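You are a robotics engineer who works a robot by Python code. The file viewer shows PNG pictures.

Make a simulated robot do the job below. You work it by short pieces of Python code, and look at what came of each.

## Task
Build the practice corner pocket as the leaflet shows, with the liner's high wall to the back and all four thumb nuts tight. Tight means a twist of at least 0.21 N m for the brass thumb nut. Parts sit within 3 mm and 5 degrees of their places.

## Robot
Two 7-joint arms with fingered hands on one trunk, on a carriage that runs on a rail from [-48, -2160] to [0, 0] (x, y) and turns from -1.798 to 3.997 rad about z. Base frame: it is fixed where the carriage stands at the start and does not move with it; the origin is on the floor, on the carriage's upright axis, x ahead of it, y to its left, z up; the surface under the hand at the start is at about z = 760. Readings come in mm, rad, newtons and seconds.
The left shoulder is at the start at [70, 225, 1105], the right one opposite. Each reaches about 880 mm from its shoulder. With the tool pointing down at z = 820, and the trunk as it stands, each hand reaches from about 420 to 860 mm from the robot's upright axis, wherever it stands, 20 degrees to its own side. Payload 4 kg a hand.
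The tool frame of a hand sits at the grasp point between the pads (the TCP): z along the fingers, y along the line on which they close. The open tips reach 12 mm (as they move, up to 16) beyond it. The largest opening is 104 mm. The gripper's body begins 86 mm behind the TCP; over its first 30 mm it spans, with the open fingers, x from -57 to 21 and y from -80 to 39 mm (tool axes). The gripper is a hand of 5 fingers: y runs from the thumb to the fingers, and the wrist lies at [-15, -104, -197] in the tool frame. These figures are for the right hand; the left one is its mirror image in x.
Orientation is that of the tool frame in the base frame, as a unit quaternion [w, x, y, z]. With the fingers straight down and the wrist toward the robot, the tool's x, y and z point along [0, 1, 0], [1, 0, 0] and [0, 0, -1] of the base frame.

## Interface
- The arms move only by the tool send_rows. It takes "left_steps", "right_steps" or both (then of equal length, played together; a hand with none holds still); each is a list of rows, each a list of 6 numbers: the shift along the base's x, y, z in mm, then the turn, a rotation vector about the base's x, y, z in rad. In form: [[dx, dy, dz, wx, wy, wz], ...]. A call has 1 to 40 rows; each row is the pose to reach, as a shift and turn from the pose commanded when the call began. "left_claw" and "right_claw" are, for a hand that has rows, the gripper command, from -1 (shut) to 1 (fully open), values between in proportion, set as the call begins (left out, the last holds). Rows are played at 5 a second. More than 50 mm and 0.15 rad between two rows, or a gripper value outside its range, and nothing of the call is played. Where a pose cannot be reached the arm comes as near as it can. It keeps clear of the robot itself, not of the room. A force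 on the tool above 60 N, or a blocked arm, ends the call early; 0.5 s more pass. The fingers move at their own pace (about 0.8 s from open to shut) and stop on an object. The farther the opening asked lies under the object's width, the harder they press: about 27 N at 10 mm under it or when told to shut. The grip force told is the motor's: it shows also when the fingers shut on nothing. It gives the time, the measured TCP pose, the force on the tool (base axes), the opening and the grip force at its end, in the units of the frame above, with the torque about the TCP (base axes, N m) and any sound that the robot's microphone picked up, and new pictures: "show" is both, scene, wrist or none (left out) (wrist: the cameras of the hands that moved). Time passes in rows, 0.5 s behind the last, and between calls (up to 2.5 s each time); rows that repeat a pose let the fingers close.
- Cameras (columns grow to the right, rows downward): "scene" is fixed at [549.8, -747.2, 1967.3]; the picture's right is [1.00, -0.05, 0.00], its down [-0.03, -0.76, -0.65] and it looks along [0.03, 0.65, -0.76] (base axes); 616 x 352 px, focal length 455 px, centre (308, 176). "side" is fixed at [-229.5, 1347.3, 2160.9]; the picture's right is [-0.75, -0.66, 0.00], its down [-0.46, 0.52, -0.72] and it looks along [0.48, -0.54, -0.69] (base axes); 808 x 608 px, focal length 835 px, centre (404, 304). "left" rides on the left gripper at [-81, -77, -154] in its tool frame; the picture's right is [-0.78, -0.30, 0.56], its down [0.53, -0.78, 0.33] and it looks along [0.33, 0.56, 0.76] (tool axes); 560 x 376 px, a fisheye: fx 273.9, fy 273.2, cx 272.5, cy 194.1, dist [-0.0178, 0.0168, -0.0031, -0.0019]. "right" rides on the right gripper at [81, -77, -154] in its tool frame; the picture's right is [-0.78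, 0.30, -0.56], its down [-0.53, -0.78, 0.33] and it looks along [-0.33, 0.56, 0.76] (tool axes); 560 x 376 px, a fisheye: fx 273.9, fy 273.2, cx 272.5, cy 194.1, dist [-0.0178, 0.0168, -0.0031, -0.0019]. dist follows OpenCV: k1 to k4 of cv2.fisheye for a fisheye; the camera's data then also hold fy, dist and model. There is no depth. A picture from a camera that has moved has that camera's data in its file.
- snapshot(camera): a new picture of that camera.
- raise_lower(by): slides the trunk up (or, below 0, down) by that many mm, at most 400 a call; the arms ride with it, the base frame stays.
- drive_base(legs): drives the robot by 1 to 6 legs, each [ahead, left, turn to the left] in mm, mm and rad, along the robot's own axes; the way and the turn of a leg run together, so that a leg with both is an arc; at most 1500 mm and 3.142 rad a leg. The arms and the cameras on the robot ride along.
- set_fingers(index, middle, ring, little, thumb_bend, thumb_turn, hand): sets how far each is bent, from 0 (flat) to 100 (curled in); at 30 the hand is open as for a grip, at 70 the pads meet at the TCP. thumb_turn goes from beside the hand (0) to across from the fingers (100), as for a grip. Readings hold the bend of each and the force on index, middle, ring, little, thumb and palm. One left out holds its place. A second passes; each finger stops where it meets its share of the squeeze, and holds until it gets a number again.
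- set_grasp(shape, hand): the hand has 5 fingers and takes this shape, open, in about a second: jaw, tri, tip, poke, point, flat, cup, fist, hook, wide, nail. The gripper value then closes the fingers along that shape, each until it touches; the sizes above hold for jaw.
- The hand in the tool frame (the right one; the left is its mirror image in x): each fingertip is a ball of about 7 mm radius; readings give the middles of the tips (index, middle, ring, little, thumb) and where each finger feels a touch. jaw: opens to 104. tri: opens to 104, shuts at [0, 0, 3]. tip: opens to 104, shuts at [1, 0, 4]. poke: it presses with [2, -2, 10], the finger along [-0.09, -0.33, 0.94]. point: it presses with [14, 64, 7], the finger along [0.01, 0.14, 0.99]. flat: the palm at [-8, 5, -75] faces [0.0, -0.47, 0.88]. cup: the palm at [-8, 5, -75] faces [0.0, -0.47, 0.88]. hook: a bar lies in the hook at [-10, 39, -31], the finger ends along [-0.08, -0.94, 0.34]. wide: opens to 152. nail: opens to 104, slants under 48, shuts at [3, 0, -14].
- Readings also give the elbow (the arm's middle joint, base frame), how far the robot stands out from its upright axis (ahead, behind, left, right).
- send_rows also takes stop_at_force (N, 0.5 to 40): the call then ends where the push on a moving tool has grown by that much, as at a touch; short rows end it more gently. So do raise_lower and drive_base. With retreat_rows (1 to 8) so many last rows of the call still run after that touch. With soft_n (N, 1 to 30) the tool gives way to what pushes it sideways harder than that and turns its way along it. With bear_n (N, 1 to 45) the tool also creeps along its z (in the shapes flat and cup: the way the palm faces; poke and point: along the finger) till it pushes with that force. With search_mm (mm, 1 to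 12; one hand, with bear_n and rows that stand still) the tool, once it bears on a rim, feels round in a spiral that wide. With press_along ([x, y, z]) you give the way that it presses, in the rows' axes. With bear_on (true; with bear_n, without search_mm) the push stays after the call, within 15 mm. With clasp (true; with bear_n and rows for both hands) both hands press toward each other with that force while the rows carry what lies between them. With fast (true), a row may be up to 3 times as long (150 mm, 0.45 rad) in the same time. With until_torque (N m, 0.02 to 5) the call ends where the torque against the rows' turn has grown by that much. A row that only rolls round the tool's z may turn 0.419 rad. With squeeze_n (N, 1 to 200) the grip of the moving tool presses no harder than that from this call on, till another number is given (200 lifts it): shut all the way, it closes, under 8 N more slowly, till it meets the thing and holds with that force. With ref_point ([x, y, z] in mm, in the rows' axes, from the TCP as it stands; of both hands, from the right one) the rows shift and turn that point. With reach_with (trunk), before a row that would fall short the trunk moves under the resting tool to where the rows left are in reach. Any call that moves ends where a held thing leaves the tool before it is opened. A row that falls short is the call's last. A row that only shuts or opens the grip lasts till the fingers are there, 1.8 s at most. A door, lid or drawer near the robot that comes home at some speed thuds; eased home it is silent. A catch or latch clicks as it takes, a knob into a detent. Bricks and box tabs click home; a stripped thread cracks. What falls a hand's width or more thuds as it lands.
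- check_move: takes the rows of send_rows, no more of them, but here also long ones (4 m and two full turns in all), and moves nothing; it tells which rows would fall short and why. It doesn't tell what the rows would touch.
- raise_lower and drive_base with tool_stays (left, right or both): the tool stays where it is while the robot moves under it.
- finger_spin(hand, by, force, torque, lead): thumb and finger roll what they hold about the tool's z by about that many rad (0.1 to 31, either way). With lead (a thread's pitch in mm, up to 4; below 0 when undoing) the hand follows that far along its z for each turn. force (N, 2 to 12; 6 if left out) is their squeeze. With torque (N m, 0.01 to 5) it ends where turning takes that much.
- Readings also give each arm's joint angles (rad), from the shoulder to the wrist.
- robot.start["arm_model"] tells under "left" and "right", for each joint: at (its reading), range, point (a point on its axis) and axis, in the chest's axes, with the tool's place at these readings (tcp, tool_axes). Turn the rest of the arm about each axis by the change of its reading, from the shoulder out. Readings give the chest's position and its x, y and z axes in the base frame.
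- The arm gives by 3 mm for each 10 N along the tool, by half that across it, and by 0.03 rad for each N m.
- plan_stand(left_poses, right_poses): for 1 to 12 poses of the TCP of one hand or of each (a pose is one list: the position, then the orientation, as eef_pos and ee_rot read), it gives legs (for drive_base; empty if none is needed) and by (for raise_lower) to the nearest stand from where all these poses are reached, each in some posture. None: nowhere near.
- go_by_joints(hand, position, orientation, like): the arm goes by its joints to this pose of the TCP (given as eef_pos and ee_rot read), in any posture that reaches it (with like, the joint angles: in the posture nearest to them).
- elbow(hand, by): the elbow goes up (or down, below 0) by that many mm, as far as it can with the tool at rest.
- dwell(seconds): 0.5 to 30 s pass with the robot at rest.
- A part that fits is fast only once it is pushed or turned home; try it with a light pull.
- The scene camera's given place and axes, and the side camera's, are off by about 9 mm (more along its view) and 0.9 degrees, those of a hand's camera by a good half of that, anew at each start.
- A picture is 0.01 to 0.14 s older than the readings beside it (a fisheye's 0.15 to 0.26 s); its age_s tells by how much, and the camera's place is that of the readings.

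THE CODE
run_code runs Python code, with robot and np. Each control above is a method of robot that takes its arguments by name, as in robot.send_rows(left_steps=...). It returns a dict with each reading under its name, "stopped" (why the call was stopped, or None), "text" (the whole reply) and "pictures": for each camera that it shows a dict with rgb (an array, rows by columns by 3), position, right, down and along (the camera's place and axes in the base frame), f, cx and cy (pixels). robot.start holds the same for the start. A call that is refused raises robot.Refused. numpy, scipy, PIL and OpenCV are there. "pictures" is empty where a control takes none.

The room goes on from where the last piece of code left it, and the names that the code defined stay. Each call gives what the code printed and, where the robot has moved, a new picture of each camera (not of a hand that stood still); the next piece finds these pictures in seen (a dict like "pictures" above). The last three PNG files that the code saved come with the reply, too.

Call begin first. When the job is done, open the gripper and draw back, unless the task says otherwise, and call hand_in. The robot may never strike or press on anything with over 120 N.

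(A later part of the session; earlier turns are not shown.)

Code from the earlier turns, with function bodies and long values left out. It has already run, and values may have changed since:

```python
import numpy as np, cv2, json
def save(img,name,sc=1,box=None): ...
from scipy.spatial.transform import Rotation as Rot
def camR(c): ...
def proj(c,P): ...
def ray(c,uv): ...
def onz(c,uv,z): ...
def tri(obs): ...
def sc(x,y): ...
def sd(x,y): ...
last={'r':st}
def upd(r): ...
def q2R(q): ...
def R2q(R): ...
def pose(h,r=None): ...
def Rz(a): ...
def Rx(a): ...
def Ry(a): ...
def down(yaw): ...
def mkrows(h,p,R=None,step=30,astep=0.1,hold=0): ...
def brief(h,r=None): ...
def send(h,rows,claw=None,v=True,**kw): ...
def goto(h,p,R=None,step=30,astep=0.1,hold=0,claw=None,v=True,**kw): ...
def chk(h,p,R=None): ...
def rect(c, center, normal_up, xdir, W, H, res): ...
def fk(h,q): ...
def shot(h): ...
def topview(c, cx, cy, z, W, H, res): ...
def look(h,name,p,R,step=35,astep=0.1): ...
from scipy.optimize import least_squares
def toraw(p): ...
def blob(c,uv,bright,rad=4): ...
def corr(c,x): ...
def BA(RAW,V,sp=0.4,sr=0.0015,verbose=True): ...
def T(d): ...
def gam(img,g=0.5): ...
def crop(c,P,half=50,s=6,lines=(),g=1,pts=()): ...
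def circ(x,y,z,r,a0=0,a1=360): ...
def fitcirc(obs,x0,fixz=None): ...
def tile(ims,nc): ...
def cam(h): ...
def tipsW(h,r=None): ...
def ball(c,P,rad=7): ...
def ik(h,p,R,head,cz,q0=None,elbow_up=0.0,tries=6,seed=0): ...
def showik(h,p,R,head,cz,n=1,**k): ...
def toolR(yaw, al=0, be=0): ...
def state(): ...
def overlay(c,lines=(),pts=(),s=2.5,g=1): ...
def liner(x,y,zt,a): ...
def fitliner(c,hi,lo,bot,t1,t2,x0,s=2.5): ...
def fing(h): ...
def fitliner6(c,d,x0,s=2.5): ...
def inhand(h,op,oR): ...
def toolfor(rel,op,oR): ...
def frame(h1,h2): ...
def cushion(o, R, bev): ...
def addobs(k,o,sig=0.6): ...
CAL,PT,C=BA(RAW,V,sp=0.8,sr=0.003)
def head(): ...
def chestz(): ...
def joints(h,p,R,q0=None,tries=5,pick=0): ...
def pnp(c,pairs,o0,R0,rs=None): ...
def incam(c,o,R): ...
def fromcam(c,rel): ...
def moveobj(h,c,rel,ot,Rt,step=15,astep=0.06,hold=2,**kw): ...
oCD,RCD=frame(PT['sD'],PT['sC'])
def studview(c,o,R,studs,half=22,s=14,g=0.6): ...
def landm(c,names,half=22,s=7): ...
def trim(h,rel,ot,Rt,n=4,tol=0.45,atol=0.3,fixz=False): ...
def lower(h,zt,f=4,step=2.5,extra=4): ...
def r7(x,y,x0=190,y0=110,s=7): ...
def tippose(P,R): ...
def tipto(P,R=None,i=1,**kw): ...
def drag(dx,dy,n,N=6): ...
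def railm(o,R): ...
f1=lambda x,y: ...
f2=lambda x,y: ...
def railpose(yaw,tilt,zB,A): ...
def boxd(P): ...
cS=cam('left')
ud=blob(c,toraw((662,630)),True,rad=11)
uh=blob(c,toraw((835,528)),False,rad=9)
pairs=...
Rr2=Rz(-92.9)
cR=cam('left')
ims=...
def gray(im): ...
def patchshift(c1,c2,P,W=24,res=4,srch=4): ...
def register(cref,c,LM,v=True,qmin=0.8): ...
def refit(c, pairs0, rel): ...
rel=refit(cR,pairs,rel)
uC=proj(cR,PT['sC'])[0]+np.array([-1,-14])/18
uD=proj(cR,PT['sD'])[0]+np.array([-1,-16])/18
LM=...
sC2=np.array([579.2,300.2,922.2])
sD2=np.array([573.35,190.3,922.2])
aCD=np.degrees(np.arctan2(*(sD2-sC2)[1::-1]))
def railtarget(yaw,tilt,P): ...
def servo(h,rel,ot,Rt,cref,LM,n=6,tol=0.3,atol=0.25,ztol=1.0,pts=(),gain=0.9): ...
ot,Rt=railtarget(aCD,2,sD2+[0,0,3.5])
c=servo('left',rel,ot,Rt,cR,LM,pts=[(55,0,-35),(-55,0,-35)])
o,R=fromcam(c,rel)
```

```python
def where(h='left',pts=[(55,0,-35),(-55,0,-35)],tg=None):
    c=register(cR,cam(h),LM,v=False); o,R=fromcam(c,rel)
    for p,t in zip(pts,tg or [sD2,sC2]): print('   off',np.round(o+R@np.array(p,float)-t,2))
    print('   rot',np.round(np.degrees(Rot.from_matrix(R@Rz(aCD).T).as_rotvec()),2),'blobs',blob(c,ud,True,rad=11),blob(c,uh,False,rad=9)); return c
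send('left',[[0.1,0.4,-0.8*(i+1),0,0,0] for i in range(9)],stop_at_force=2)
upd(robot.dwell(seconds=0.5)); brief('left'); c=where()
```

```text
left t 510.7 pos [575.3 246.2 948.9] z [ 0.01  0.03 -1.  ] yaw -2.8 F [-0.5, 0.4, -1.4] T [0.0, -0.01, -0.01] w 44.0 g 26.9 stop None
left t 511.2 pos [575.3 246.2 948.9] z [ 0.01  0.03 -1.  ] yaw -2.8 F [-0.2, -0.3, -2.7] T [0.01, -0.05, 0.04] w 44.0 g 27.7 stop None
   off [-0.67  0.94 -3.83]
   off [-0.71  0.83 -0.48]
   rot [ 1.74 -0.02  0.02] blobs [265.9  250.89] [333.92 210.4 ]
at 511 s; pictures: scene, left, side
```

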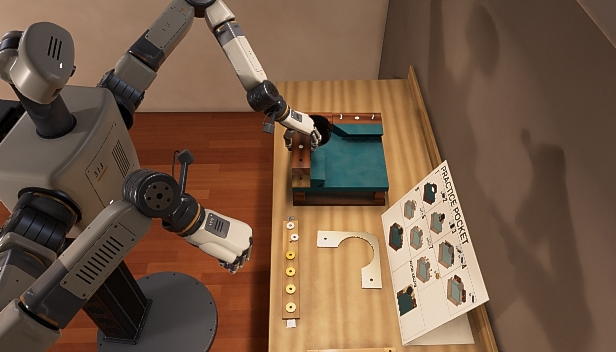

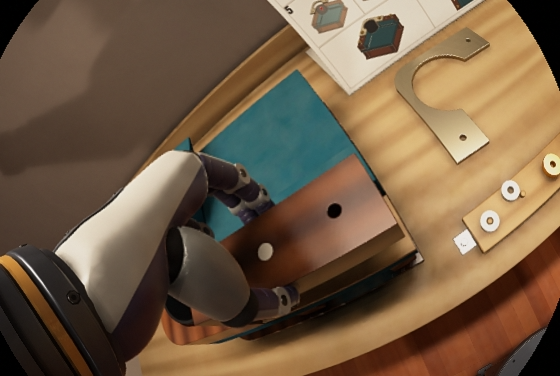

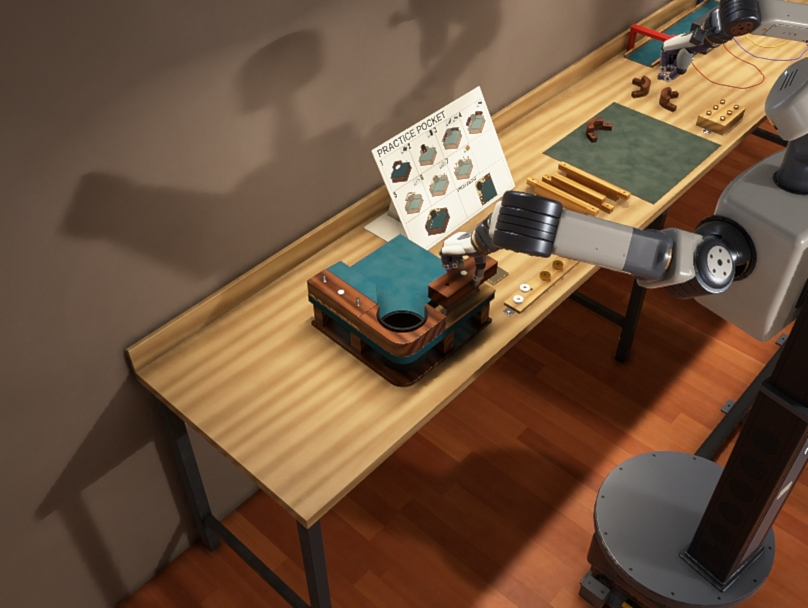

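```python
send('left',[[0.4,-0.5,0,0,0,0]]+[[0.4,-0.5,-0.75*(i+1),0,0,0] for i in range(8)],stop_at_force=2)
upd(robot.dwell(seconds=0.5)); brief('left'); c=where()
```

```text
left t 513.7 pos [577.4 242.6 945. ] z [ 0.01  0.03 -1.  ] yaw -2.8 F [0.0, 0.8, -1.8] T [0.02, -0.03, 0.04] w 44.0 g 27.3 stop None
left t 514.2 pos [577.4 242.6 945. ] z [ 0.01  0.03 -1.  ] yaw -2.8 F [0.7, 0.8, -2.6] T [0.0, 0.0, 0.0] w 44.0 g 27.2 stop None
   off [-0.02 -0.78 -8.91]
   off [-0.06 -0.88 -5.56]
   rot [1.75 0.01 0.02] blobs [265.81 250.87] [334.13 210.86]
at 514 s; pictures: scene, left, side
```

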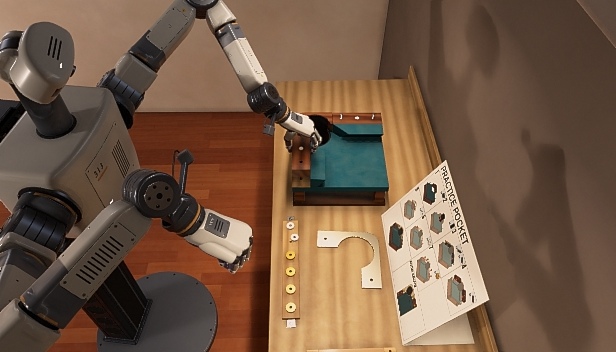

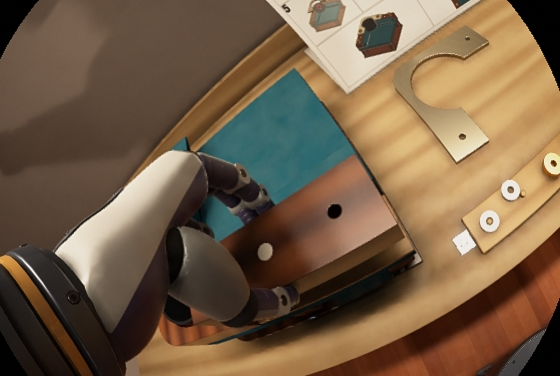

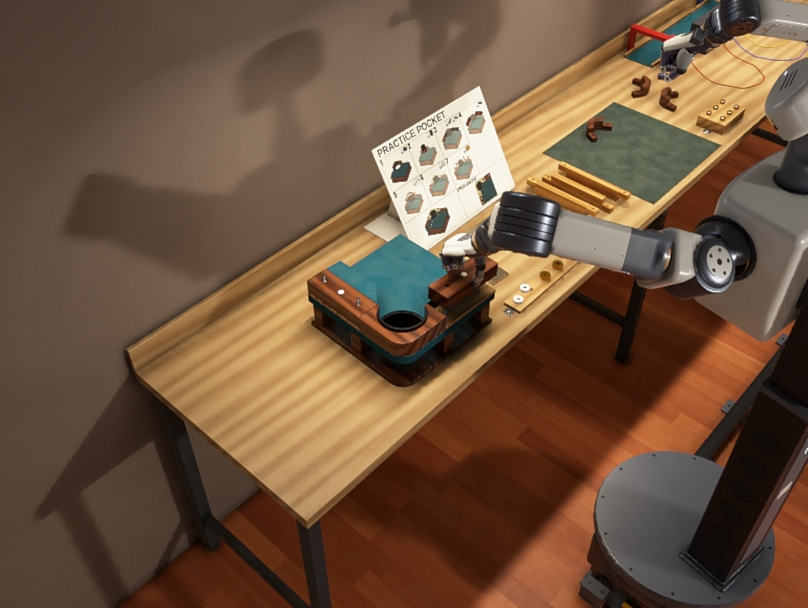

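```python
o,R=fromcam(c,rel); tp,tR=pose('left'); b=o+R@[0,0,-35]
w=Rot.from_matrix(Rz(aCD)@R.T).as_rotvec(); d=np.cross(w,tp-b)+[-0.4,0.2,0]
send('left',[list(np.r_[d*k+[0,0,-2*k],w*k]) for k in(0.25,0.5,0.75,1)]+[list(np.r_[d+[0,0,-2-1.2*(i+1)],w]) for i in range(16)],stop_at_force=3.5)
upd(robot.dwell(seconds=0.5)); brief('left'); c=where()
```

```text
left t 517.8 pos [575.8 243.9 932.6] z [ 0.  0. -1.] yaw -2.8 F [0.5, -1.0, -1.1] T [-0.03, 0.0, 0.06] w 44.0 g 27.0 stop stopped in row 15 (left hand): the force on the tool changed by as much as was asked; the commanded pose now lies on the row's line, as far along as the tool got
left t 518.3 pos [575.6 243.5 932.7] z [ 0.  0. -1.] yaw -2.8 F [1.8, 1.2, -1.8] T [0.0, -0.03, 0.02] w 44.0 g 26.9 stop None
   off [ -0.48  -0.74 -18.83]
   off [ -0.74  -0.78 -18.56]
   rot [0.14 0.02 0.14] blobs [264.75 251.34] [332.78 211.37]
at 518 s; pictures: scene, left, side
```

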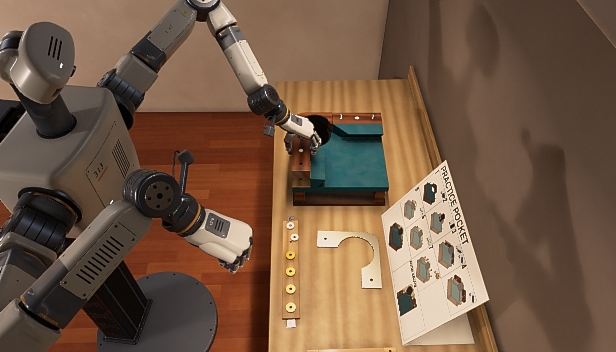

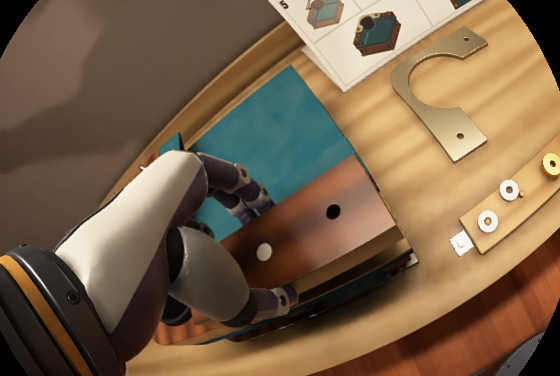

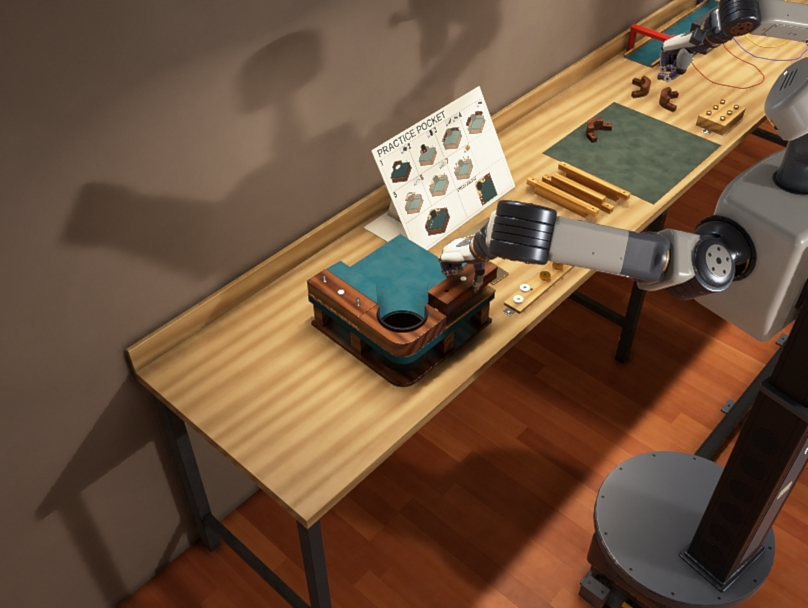

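```python
send('left',[[0.4,0.3,-1.0*(i+1),0,0,0] for i in range(16)],stop_at_force=5)
upd(robot.dwell(seconds=0.5)); brief('left'); c=where()
```

```text
left t 519.4 pos [575.7 243.5 932.7] z [ 0.  0. -1.] yaw -2.8 F [0.1, 0.3, -1.9] T [0.02, -0.04, 0.04] w 44.0 g 26.6 stop stopped in row 3 (left hand): the force on the tool changed by as much as was asked; the commanded pose now lies on the row's line, as far along as the tool got
left t 519.9 pos [575.8 243.5 932.7] z [ 0.  0. -1.] yaw -2.8 F [0.2, -0.4, -1.7] T [0.0, 0.02, 0.02] w 44.0 g 26.7 stop None
   off [ -0.38  -1.12 -18.84]
   off [ -0.58  -1.16 -18.65]
   rot [0.1  0.06 0.1 ] blobs [264.91 251.39] [332.97 211.36]
at 520 s; pictures: scene, side
```

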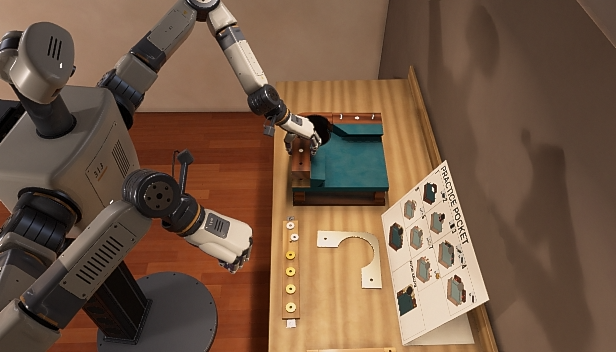

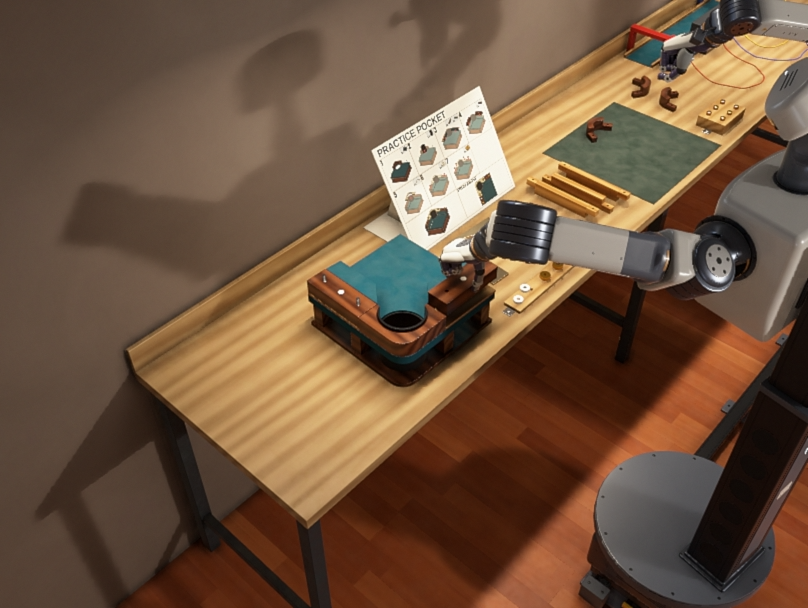

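```python
send('left',[[0,0,1.5,0,0,0]]*4); r=upd(robot.dwell(seconds=1.5)); F0=np.array(r['left_force']);T0_=np.array(r['left_ft_torque']); print(F0,T0_)
send('left',[[0,0,0,0,0,0]]*8,bear_n=3,press_along=[0,0,-1]); r=last['r']; F1=np.array(r['left_force']);T1=np.array(r['left_ft_torque']); print(F1-F0,T1-T0_)
c=where(); save(overlay(c,g=0.7),'a.png')
```

```text
left t 520.8 pos [576.4 243.8 933.8] z [ 0.  0. -1.] yaw -2.8 F [0.2, -0.5, -2.6] T [-0.02, -0.01, 0.0] w 43.5 g 26.8 stop None
[-0.1  1.8 -2.8] [ 0.01  0.02 -0.03]
left t 524.1 pos [577.1 243.8 931.4] z [ 0.  0. -1.] yaw -2.8 F [-0.6, 0.0, 0.4] T [0.0, -0.02, -0.01] w 43.6 g 26.9 stop None
[-0.5 -1.8  3.2] [-0.01 -0.04  0.02]
   off [  0.09  -1.15 -19.1 ]
   off [ -0.04  -1.2  -18.87]
   rot [0.12 0.02 0.06] blobs [265.42 251.29] [333.3  210.71]
at 524 s; pictures: scene, side, a.png
```

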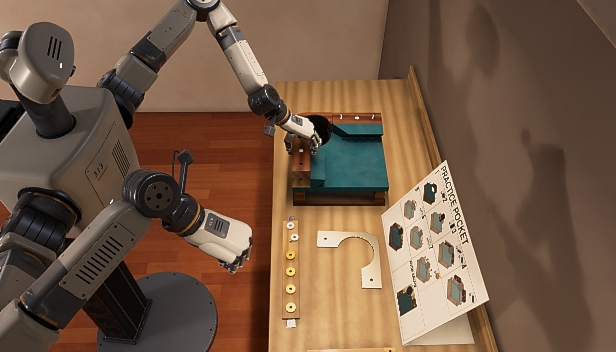

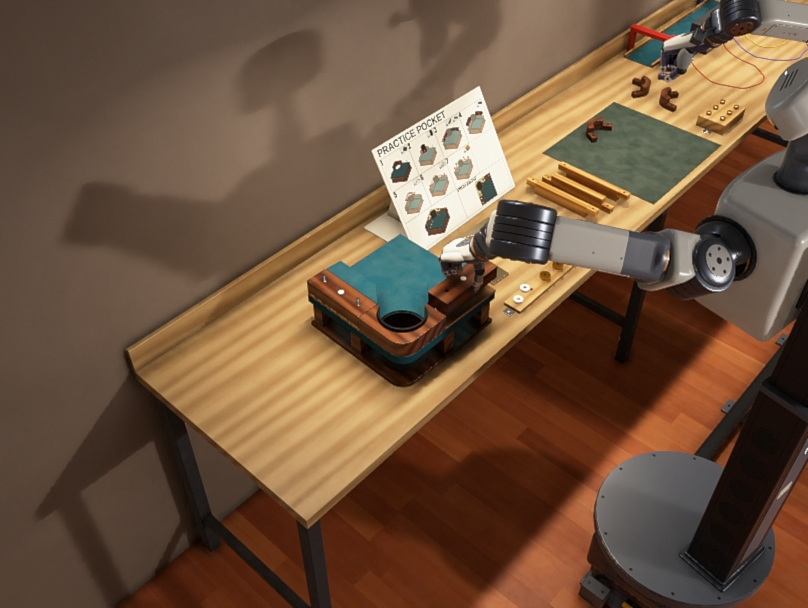

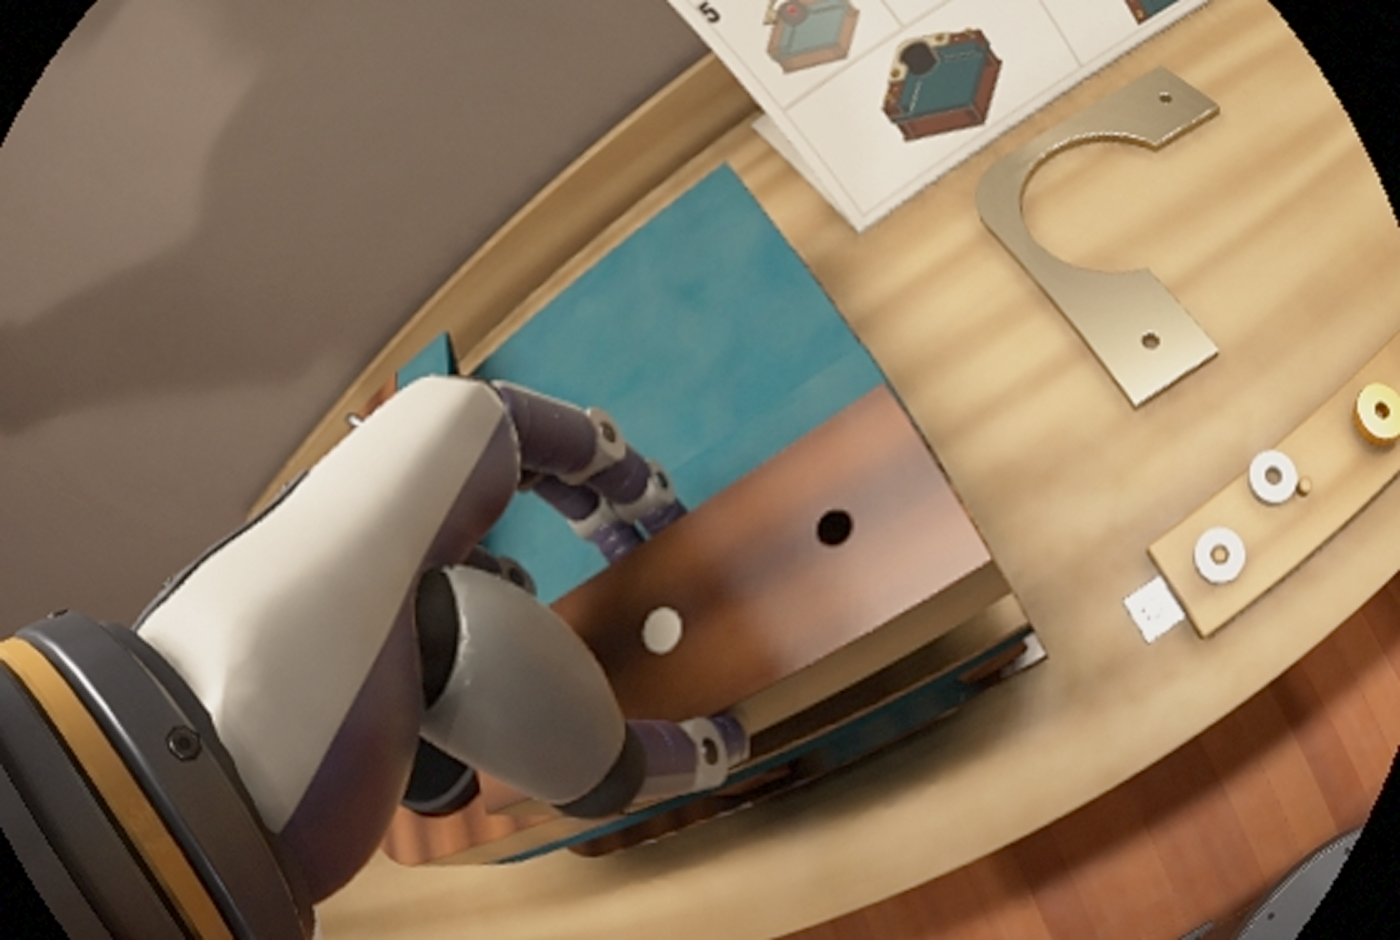

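```python
send('left',[[0,0,1.2,0,0,0]]*2+[[-0.1,0.9,1.2,0,0,0]]*3); c=where()
send('left',[[0,0,-0.7*(i+1),0,0,0] for i in range(12)],stop_at_force=3.5)
upd(robot.dwell(seconds=0.5)); brief('left'); c=where()
```

```text
left t 525.4 pos [577.3 243.9 931.6] z [ 0.  0. -1.] yaw -2.8 F [0.0, -1.3, -1.6] T [0.0, -0.02, 0.0] w 43.6 g 27.3 stop None
   off [  0.21  -1.01 -18.85]
   off [  0.05  -1.06 -18.58]
   rot [0.14 0.05 0.08] blobs [265.76 251.28] [333.51 210.41]
left t 526.7 pos [577.3 244.  931.5] z [ 0.  0. -1.] yaw -2.8 F [-0.5, -0.5, -3.2] T [0.03, 0.0, 0.0] w 43.6 g 26.4 stop stopped in row 4 (left hand): the force on the tool changed by as much as was asked; the commanded pose now lies on the row's line, as far along as the tool got
left t 527.2 pos [577.3 243.9 931.5] z [ 0.  0. -1.] yaw -2.8 F [-0.2, -0.6, -2.7] T [-0.01, -0.01, -0.01] w 43.6 g 26.6 stop None
   off [  0.53  -1.02 -18.97]
   off [  0.4   -1.06 -18.72]
   rot [0.13 0.05 0.07] blobs [265.52 251.54] [333.42 211.1 ]
at 527 s; pictures: scene, side
```

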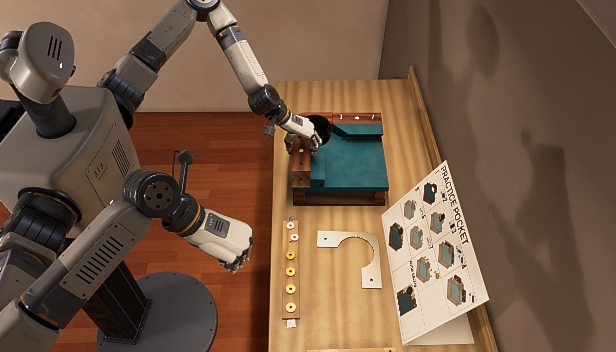

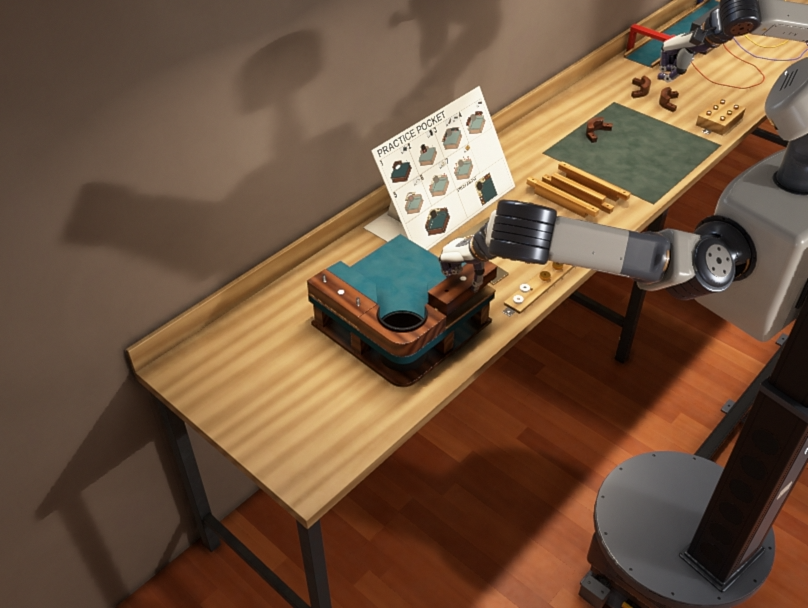

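```python
send('left',[[0,0,2,0,0,0],[0,0,4,0,0,0],[0,0.9,4,0,0,0],[0,0.9,4,0,0,0],[0,0.9,4,0,0,0]]); c=where()
ot,Rt=railtarget(aCD,0,sD2+[-0.1,-0.1,-15.5])
c=servo('left',rel,ot,Rt,cR,LM,n=3,tol=0.35,ztol=2,gain=0.7,pts=[(55,0,-35),(-55,0,-35)])
send('left',[[0,0,-0.8*(i+1),0,0,0] for i in range(12)],stop_at_force=3.5)
upd(robot.dwell(seconds=0.5)); brief('left'); c=where()
```

```text
left t 528.5 pos [575.8 245.3 936.5] z [ 0.  0. -1.] yaw -2.8 F [-0.1, 0.3, -1.7] T [-0.02, -0.01, 0.01] w 43.6 g 27.4 stop None
   off [ -0.     0.52 -15.66]
   off [ -0.25   0.48 -15.62]
   rot [0.02 0.01 0.13] blobs [265.58 251.45] [333.65 211.07]
 servo [array([-0.1 , -0.62,  0.17]), array([ 0.14, -0.63,  0.12])] [-0.02 -0.01 -0.13]
 servo [array([-0.35, -0.25, -0.41]), array([-0.14, -0.26, -0.59])] [-0.1  -0.05 -0.11]
 servo [array([-0.25,  0.05,  0.14]), array([ 0.  ,  0.03, -0.06])] [-0.11 -0.04 -0.13]
left t 532.2 pos [576.4 246.3 933.3] z [ 0.  0. -1.] yaw -2.8 F [0.8, -1.1, -1.3] T [-0.04, 0.02, -0.01] w 43.7 g 27.2 stop stopped in row 9 (left hand): the force on the tool changed by as much as was asked; the commanded pose now lies on the row's line, as far along as the tool got
left t 532.7 pos [576.4 246.3 933.3] z [ 0.  0. -1.] yaw -2.8 F [-0.2, 0.4, -2.0] T [-0.02, -0.02, 0.06] w 43.7 g 26.8 stop None
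   off [  0.     0.02 -18.52]
   off [ -0.2   -0.03 -18.26]
   rot [0.15 0.14 0.1 ] blobs [265.31 251.58] [333.38 211.61]
at 533 s; pictures: scene, side
```

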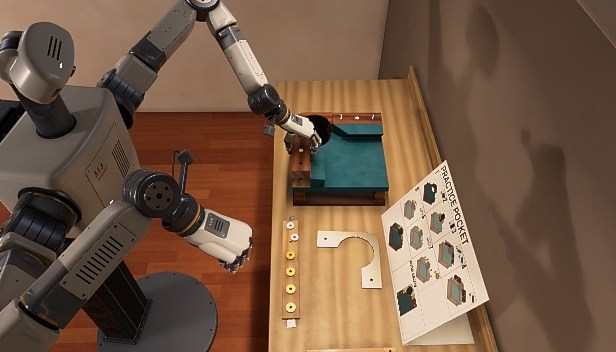

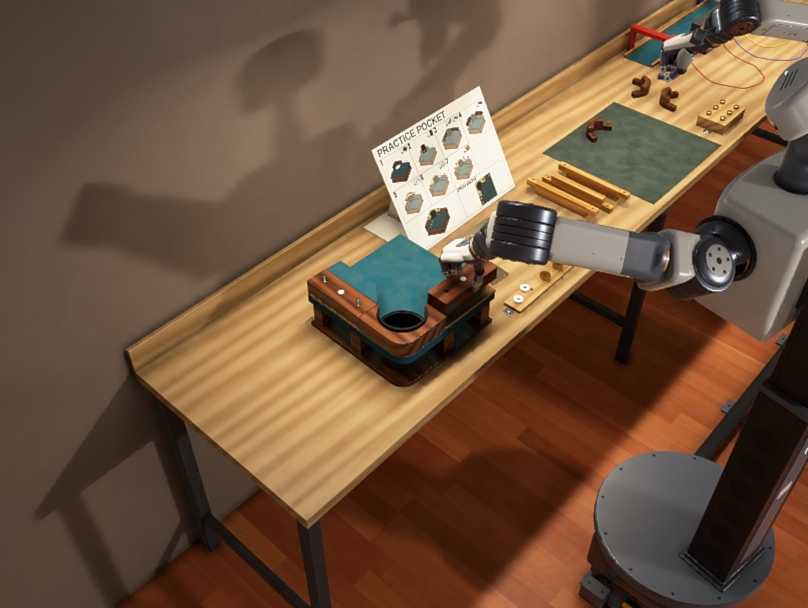

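```python
send('left',[[0,0,1.5,0,0,0],[0,0,3,0,0,0],[-0.7,-0.2,3,0,0,0],[-1.4,-0.3,3,0,0,0],[-1.4,-0.3,3,0,0,0],[-1.4,-0.3,3,0,0,0]]); c=where()
send('left',[[0,0,-0.8*(i+1),0,0,0] for i in range(14)],stop_at_force=6)
upd(robot.dwell(seconds=0.5)); brief('left'); c=where()
```

```text
left t 533.9 pos [577.  244.2 935.2] z [ 0.01  0.   -1.  ] yaw -2.8 F [3.0, -1.1, -2.5] T [-0.02, -0.03, 0.01] w 43.7 g 27.2 stop None
   off [ -0.57  -0.71 -17.58]
   off [ -0.79  -0.76 -17.38]
   rot [ 0.1  -0.06  0.11] blobs [265.38 251.29] [333.49 211.37]
left t 535.9 pos [575.6 245.2 932.6] z [ 0.01  0.   -1.  ] yaw -2.9 F [2.8, 0.2, -1.4] T [0.01, -0.02, -0.05] w 43.7 g 27.0 stop stopped in row 7 (left hand): the force on the tool changed by as much as was asked; the commanded pose now lies on the row's line, as far along as the tool got
left t 536.4 pos [575.6 245.3 932.6] z [ 0.01  0.   -1.  ] yaw -2.9 F [2.1, 0.8, -1.6] T [-0.03, -0.02, -0.04] w 43.7 g 27.6 stop None
   off [ -0.63  -0.77 -19.27]
   off [ -0.65  -0.83 -19.05]
   rot [ 0.11 -0.07  0.01] blobs [265.5  251.27] [333.53 211.09]
at 536 s; pictures: scene, side
```

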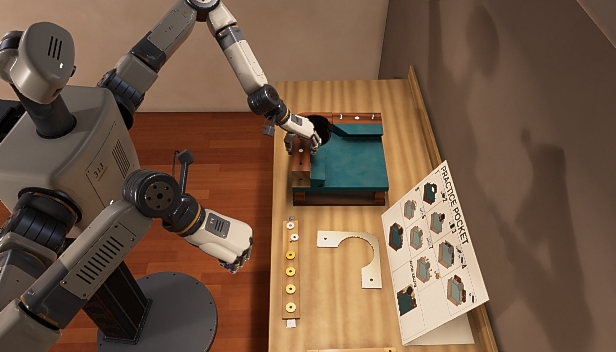

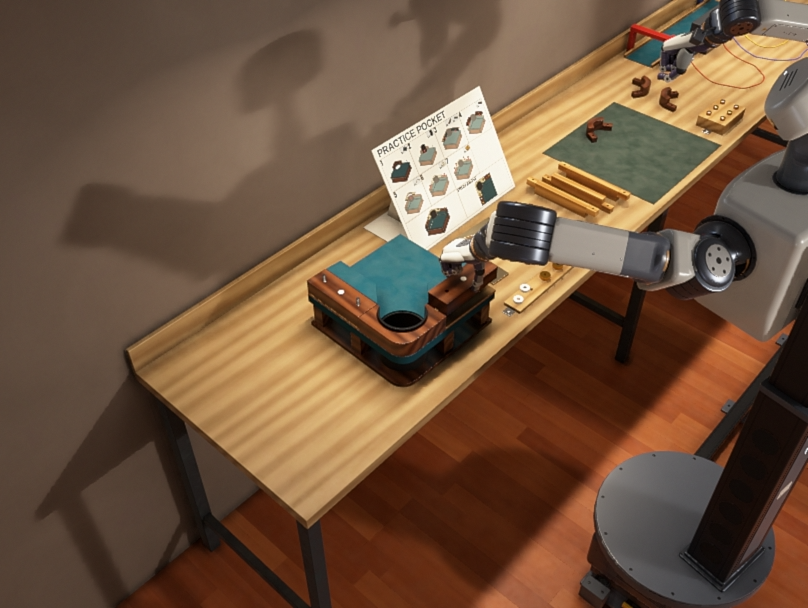

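```python
send('left',[[0,0,1.5,0,0,0],[0,0,3,0,0,0],[0.5,0.2,3,0,0,0],[1.0,0.3,3,0,0,0],[1.0,0.3,3,0,0,0]]); r=upd(robot.dwell(seconds=2)); F0=np.array(r['left_force']);T0_=np.array(r['left_ft_torque']); print(F0,T0_); c=where()
send('left',[[0,0,0,0,0,0]]*14,bear_n=7,press_along=[0,0,-1],bear_on=True); r=upd(robot.dwell(seconds=2)); F1=np.array(r['left_force']);T1=np.array(r['left_ft_torque']); print(F1-F0,T1-T0_); brief('left')
c=where(); o,R=fromcam(c,rel)
save(tile([crop(c,o+R@np.array(x,float),30,12,railm(o,R),0.6) for x in[(85,28,-20),(85,-28,-35),(-85,-28,-20)]],3),'a.png')
s=robot.snapshot(camera='scene')['pictures']['scene']; s2=robot.snapshot(camera='side')['pictures']['side']
save(tile([cv2.resize(s['rgb'][120:210,270:360],None,fx=9,fy=9,interpolation=cv2.INTER_CUBIC),cv2.resize(s2['rgb'][250:340,410:500],None,fx=9,fy=9,interpolation=cv2.INTER_CUBIC)],2),'b.png')
```

```text
left t 537.5 pos [575.9 245.9 934.7] z [ 0.01  0.   -1.  ] yaw -2.9 F [0.7, -1.4, -2.5] T [-0.01, -0.01, -0.07] w 43.7 g 27.1 stop None
[ 0.6 -1.1 -2.5] [ 0.    0.   -0.02]
   off [ -0.16  -0.39 -16.77]
   off [ -0.25  -0.44 -16.66]
   rot [0.06 0.07 0.04] blobs [265.49 251.58] [333.32 211.19]
left t 542.5 pos [577.  244.4 912.2] z [ 0.02  0.   -1.  ] yaw -2.9 F [1.0, 0.8, 4.7] T [0.02, -0.21, 0.01] w 43.3 g 27.2 stop None
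[0.6 2.4 7.9] [ 0.01 -0.22 -0.02]
left t 544.5 pos [577.1 244.3 912.2] z [ 0.02  0.   -1.  ] yaw -2.9 F [1.2, 1.3, 5.4] T [0.01, -0.22, -0.04] w 43.3 g 27.0 stop None
   off [  0.64  -0.24 -39.12]
   off [  0.42  -0.29 -38.83]
   rot [ 0.12 -0.53  0.11] blobs [265.59 251.92] [334.83 214.27]
at 545 s; pictures: scene, left, side, b.png
```

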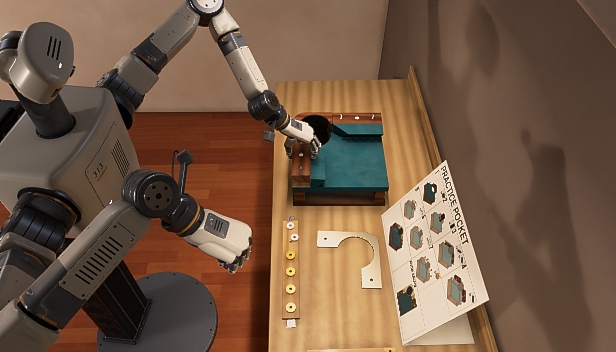

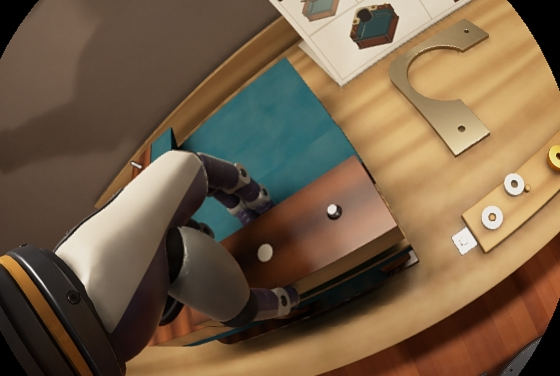

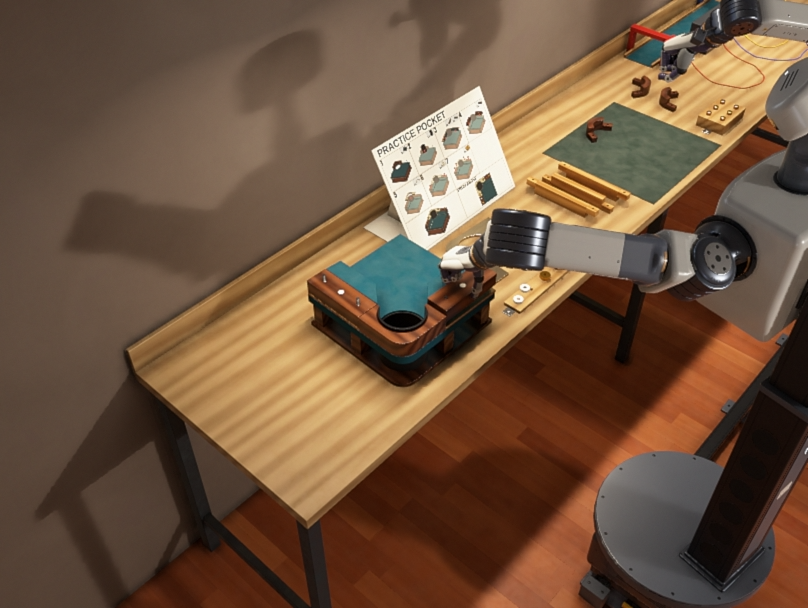

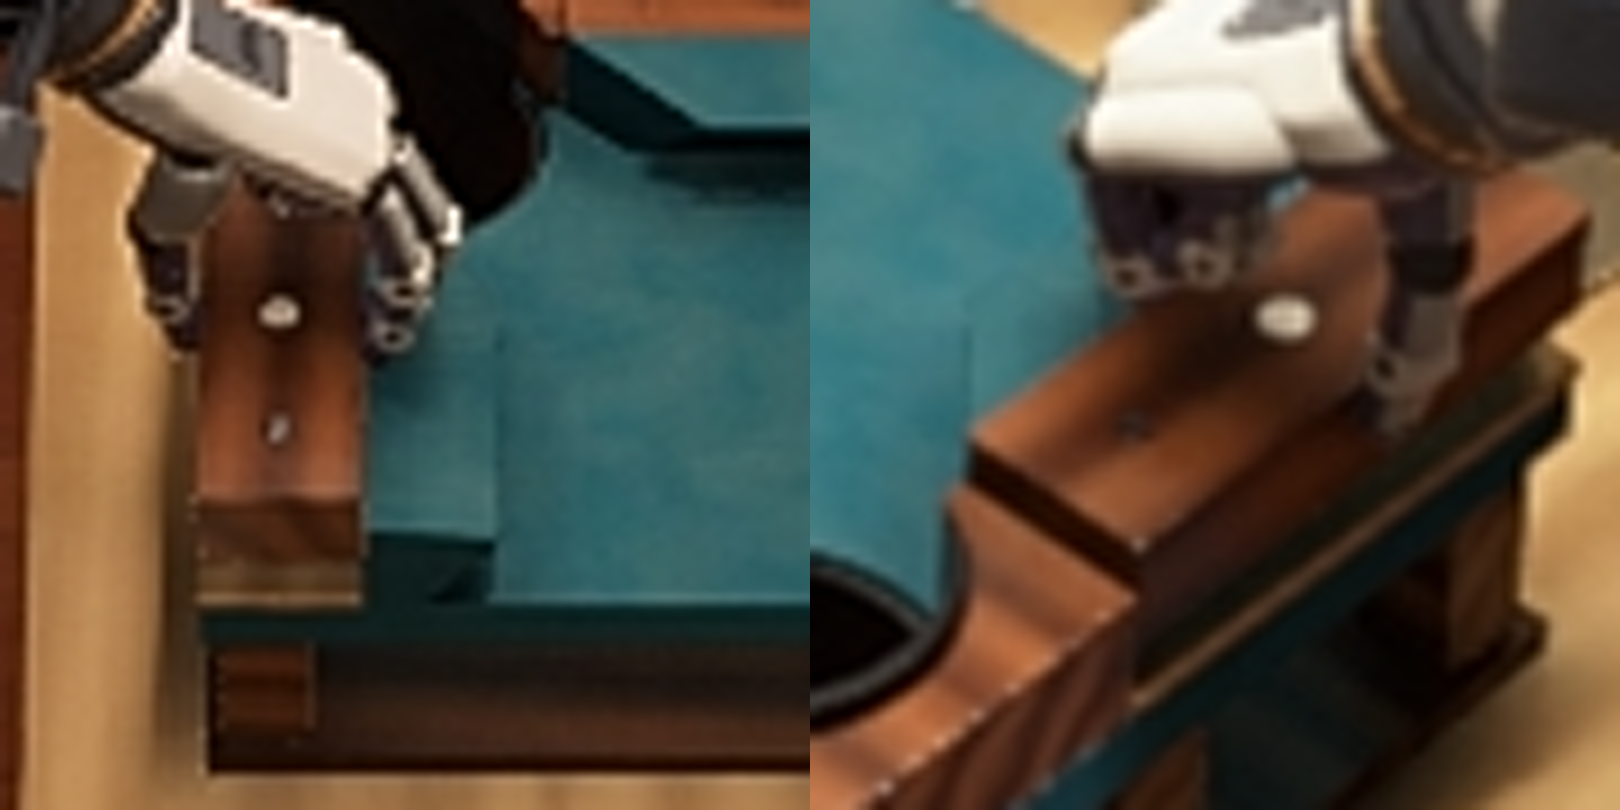

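```python
send('left',[[0,0,1,0,0,0],[0,0,2.5,0,0,0],[0,0,2.5,0,0,0]])
send('left',[[0,0,0,0,0,0]]*4,squeeze_n=6); send('left',[[0,0,0,0,0,0]]*4,squeeze_n=2)
send('left',[[0,0,0,0,0,0]]*4,claw=0.35)
send('left',[[0,0,10*(i+1),0,0,0] for i in range(6)]+[[0,0,60,0,0,0]]*2)
c=register(cR,cam('left'),LM,v=False); o=(sC2+sD2)/2; o[2]=902
save(overlay(c,railm(o,Rz(aCD)),g=0.7),'a.png')
s=robot.snapshot(camera='scene')['pictures']['scene']; s2=robot.snapshot(camera='side')['pictures']['side']
save(tile([cv2.resize(s['rgb'][120:210,270:360],None,fx=9,fy=9,interpolation=cv2.INTER_CUBIC),cv2.resize(s2['rgb'][250:340,410:500],None,fx=9,fy=9,interpolation=cv2.INTER_CUBIC)],2),'b.png')
```

```text
left t 545.2 pos [577.  244.6 912.4] z [ 0.01  0.   -1.  ] yaw -3.0 F [3.3, -1.4, 2.8] T [0.0, -0.12, -0.02] w 43.3 g 26.9 stop None
left t 546.3 pos [576.5 244.8 912.3] z [ 0.01  0.01 -1.  ] yaw -2.8 F [1.7, -1.4, 2.9] T [0.08, -0.15, 0.02] w 50.4 g 7.4 stop None
left t 547.5 pos [574.2 246.  913.4] z [ 0.01  0.01 -1.  ] yaw -2.8 F [2.9, -1.5, 2.2] T [0.05, -0.11, -0.03] w 52.5 g 2.1 stop None
left t 550.5 pos [576.6 246.2 913.3] z [ 0.01  0.01 -1.  ] yaw -2.8 F [0.4, -0.6, -0.1] T [-0.02, 0.02, 0.0] w 74.0 g 0.0 stop None
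left t 552.2 pos [575.8 247.4 971.9] z [ 0.01  0.01 -1.  ] yaw -2.8 F [-0.2, -0.6, 1.2] T [-0.01, 0.0, 0.0] w 74.0 g 0.0 stop None
at 552 s; pictures: scene, left, side, a.png, b.png
```

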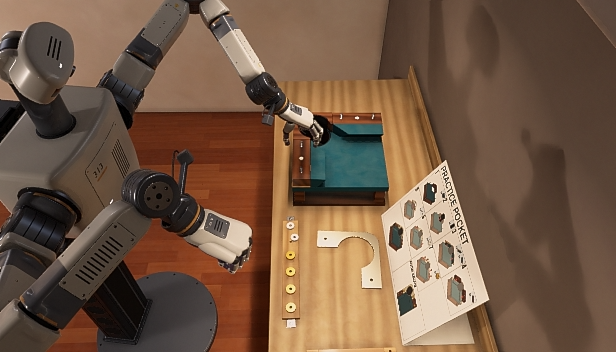

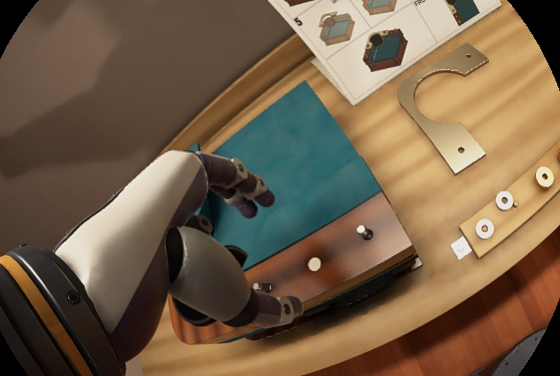

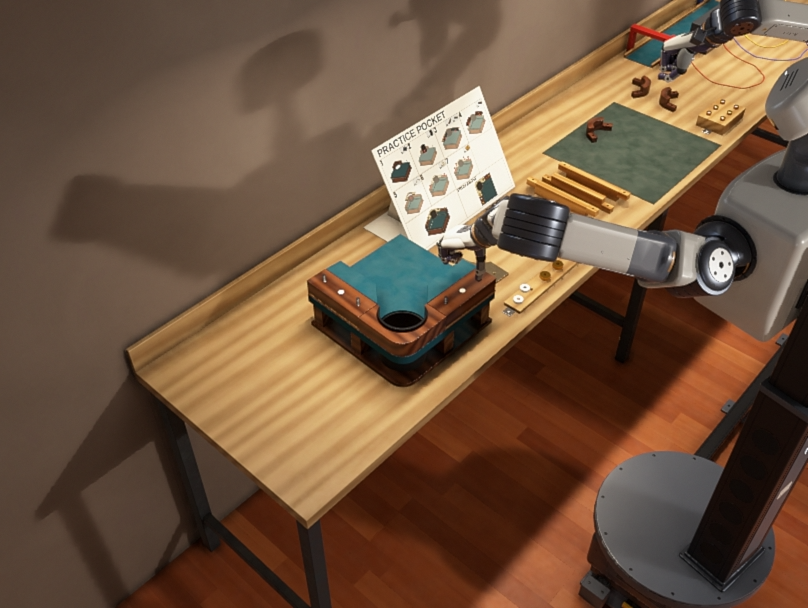

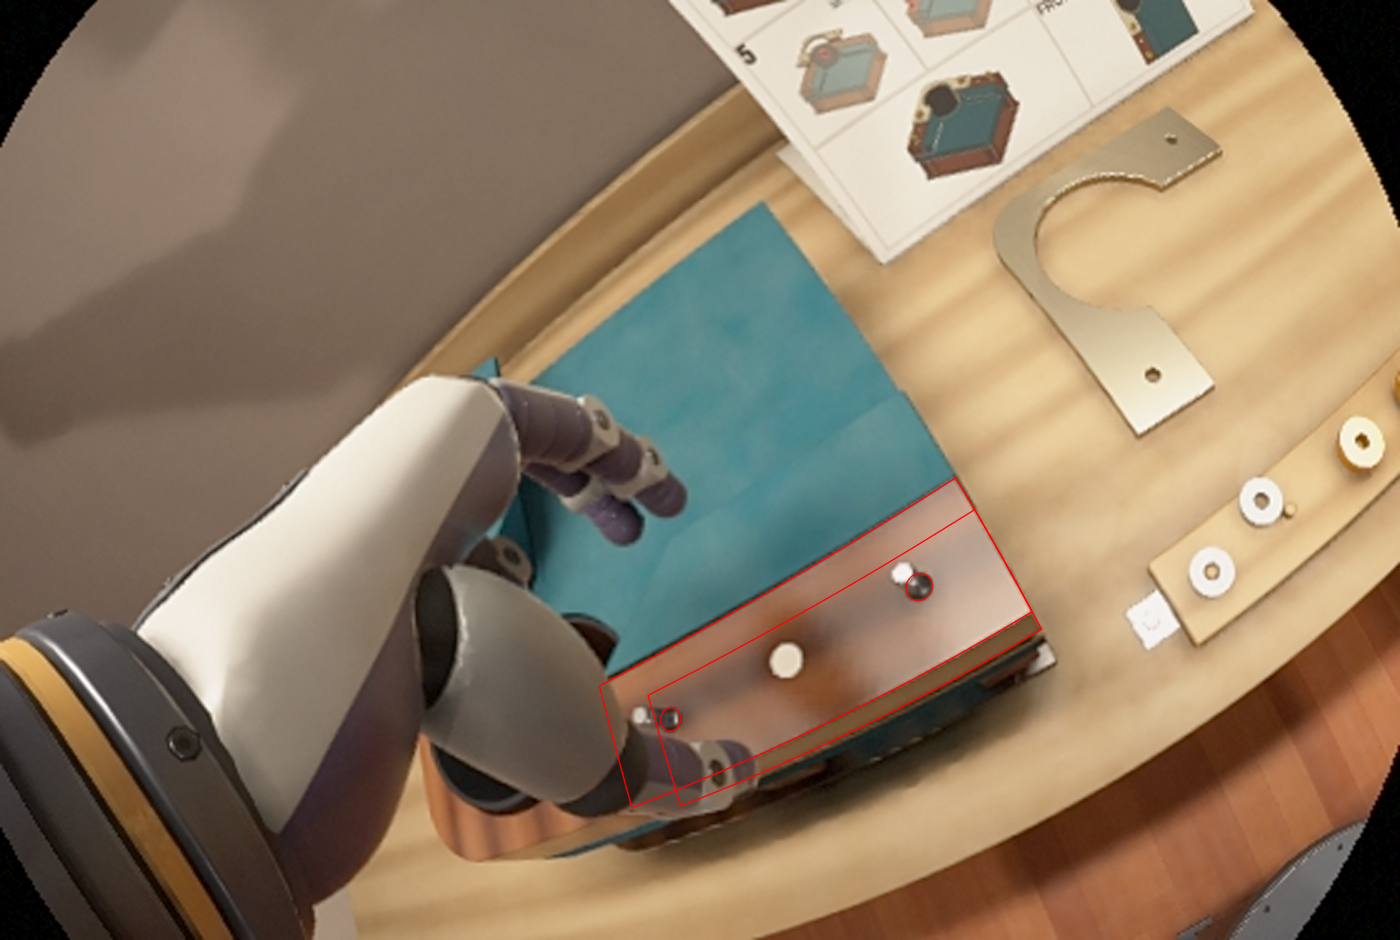

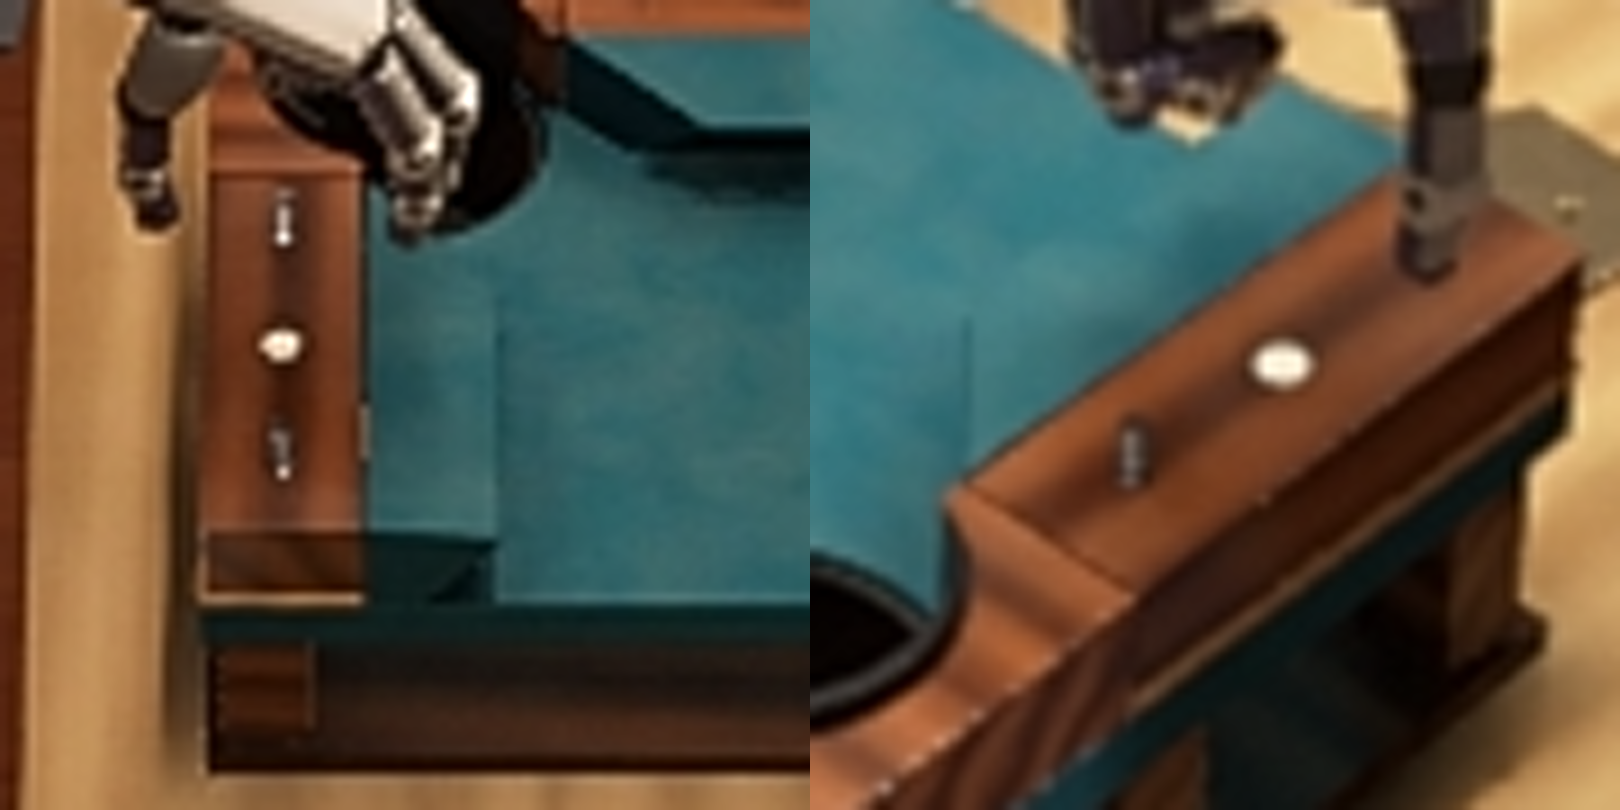

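```python
goto('left',[600,150,1000],toolR(-3))
upd(robot.drive_base(legs=[[0,0,float(np.radians(-12))]])); state()
r=chk('left',[650,60,900],toolR(0))
goto('left',[650,50,1000],toolR(0)); goto('left',[650,50,890],toolR(0),hold=3); upd(robot.dwell(seconds=0.5)); state()
cP1=cam('left'); save(overlay(cP1,g=1),'a.png')
save(topview(cP1,690,-50,765,300,260,4),'b.png')
```

```text
left t 553.7 pos [ 600.6  148.7 1000.4] z [ 0. -0. -1.] yaw -3.3 F [0.0, 0.1, -0.5] T [-0.02, 0.01, 0.0] w 74.0 g 0.0 stop None
base [0.6, -2.1, -0.387] deg -22.2 chest [1.5, 1.2, 1215.2] stop None
   left [617.4, 19.7, 1000.3] q [-0.846, 2.403, 0.555, 1.998, 1.098, -0.757, 1.548] elb [420.9, 311.4, 1376.0]
   right [360.9, -388.9, 1230.7] q [2.332, 1.025, -1.754, 2.065, -1.557, 1.471, -2.115] elb [8.9, -546.6, 1345.1]
every row is in reach
left fingertips at the last pose, as now bent (base frame): [[692.0, 50.0, 895.0], [692.0, 68.0, 896.0], [643.0, 84.0, 956.0], [642.0, 95.0, 962.0], [607.0, 59.0, 896.0]]
left t 556.0 pos [650.7  48.6 997.7] z [-0.  0. -1.] yaw -0.2 F [-0.3, 0.3, 0.2] T [-0.01, -0.04, -0.01] w 74.0 g 0.1 stop None
left t 557.5 pos [650.6  49.5 890.4] z [ 0.  0. -1.] yaw -0.2 F [-1.0, 2.0, -0.4] T [-0.02, 0.01, -0.02] w 74.1 g 0.0 stop None
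base [0.7, -2.2, -0.387] deg -22.2 chest [0.0, -0.4, 1216.1] stop None
   left [650.6, 49.6, 890.2] q [-1.152, 2.456, 0.553, 1.838, 0.848, -0.826, 1.937] elb [461.2, 279.4, 1309.9]
   right [358.9, -390.7, 1230.5] q [2.332, 1.025, -1.754, 2.065, -1.557, 1.471, -2.115] elb [8.9, -546.6, 1345.1]
at 558 s; pictures: scene, right, left, side, a.png, b.png
```

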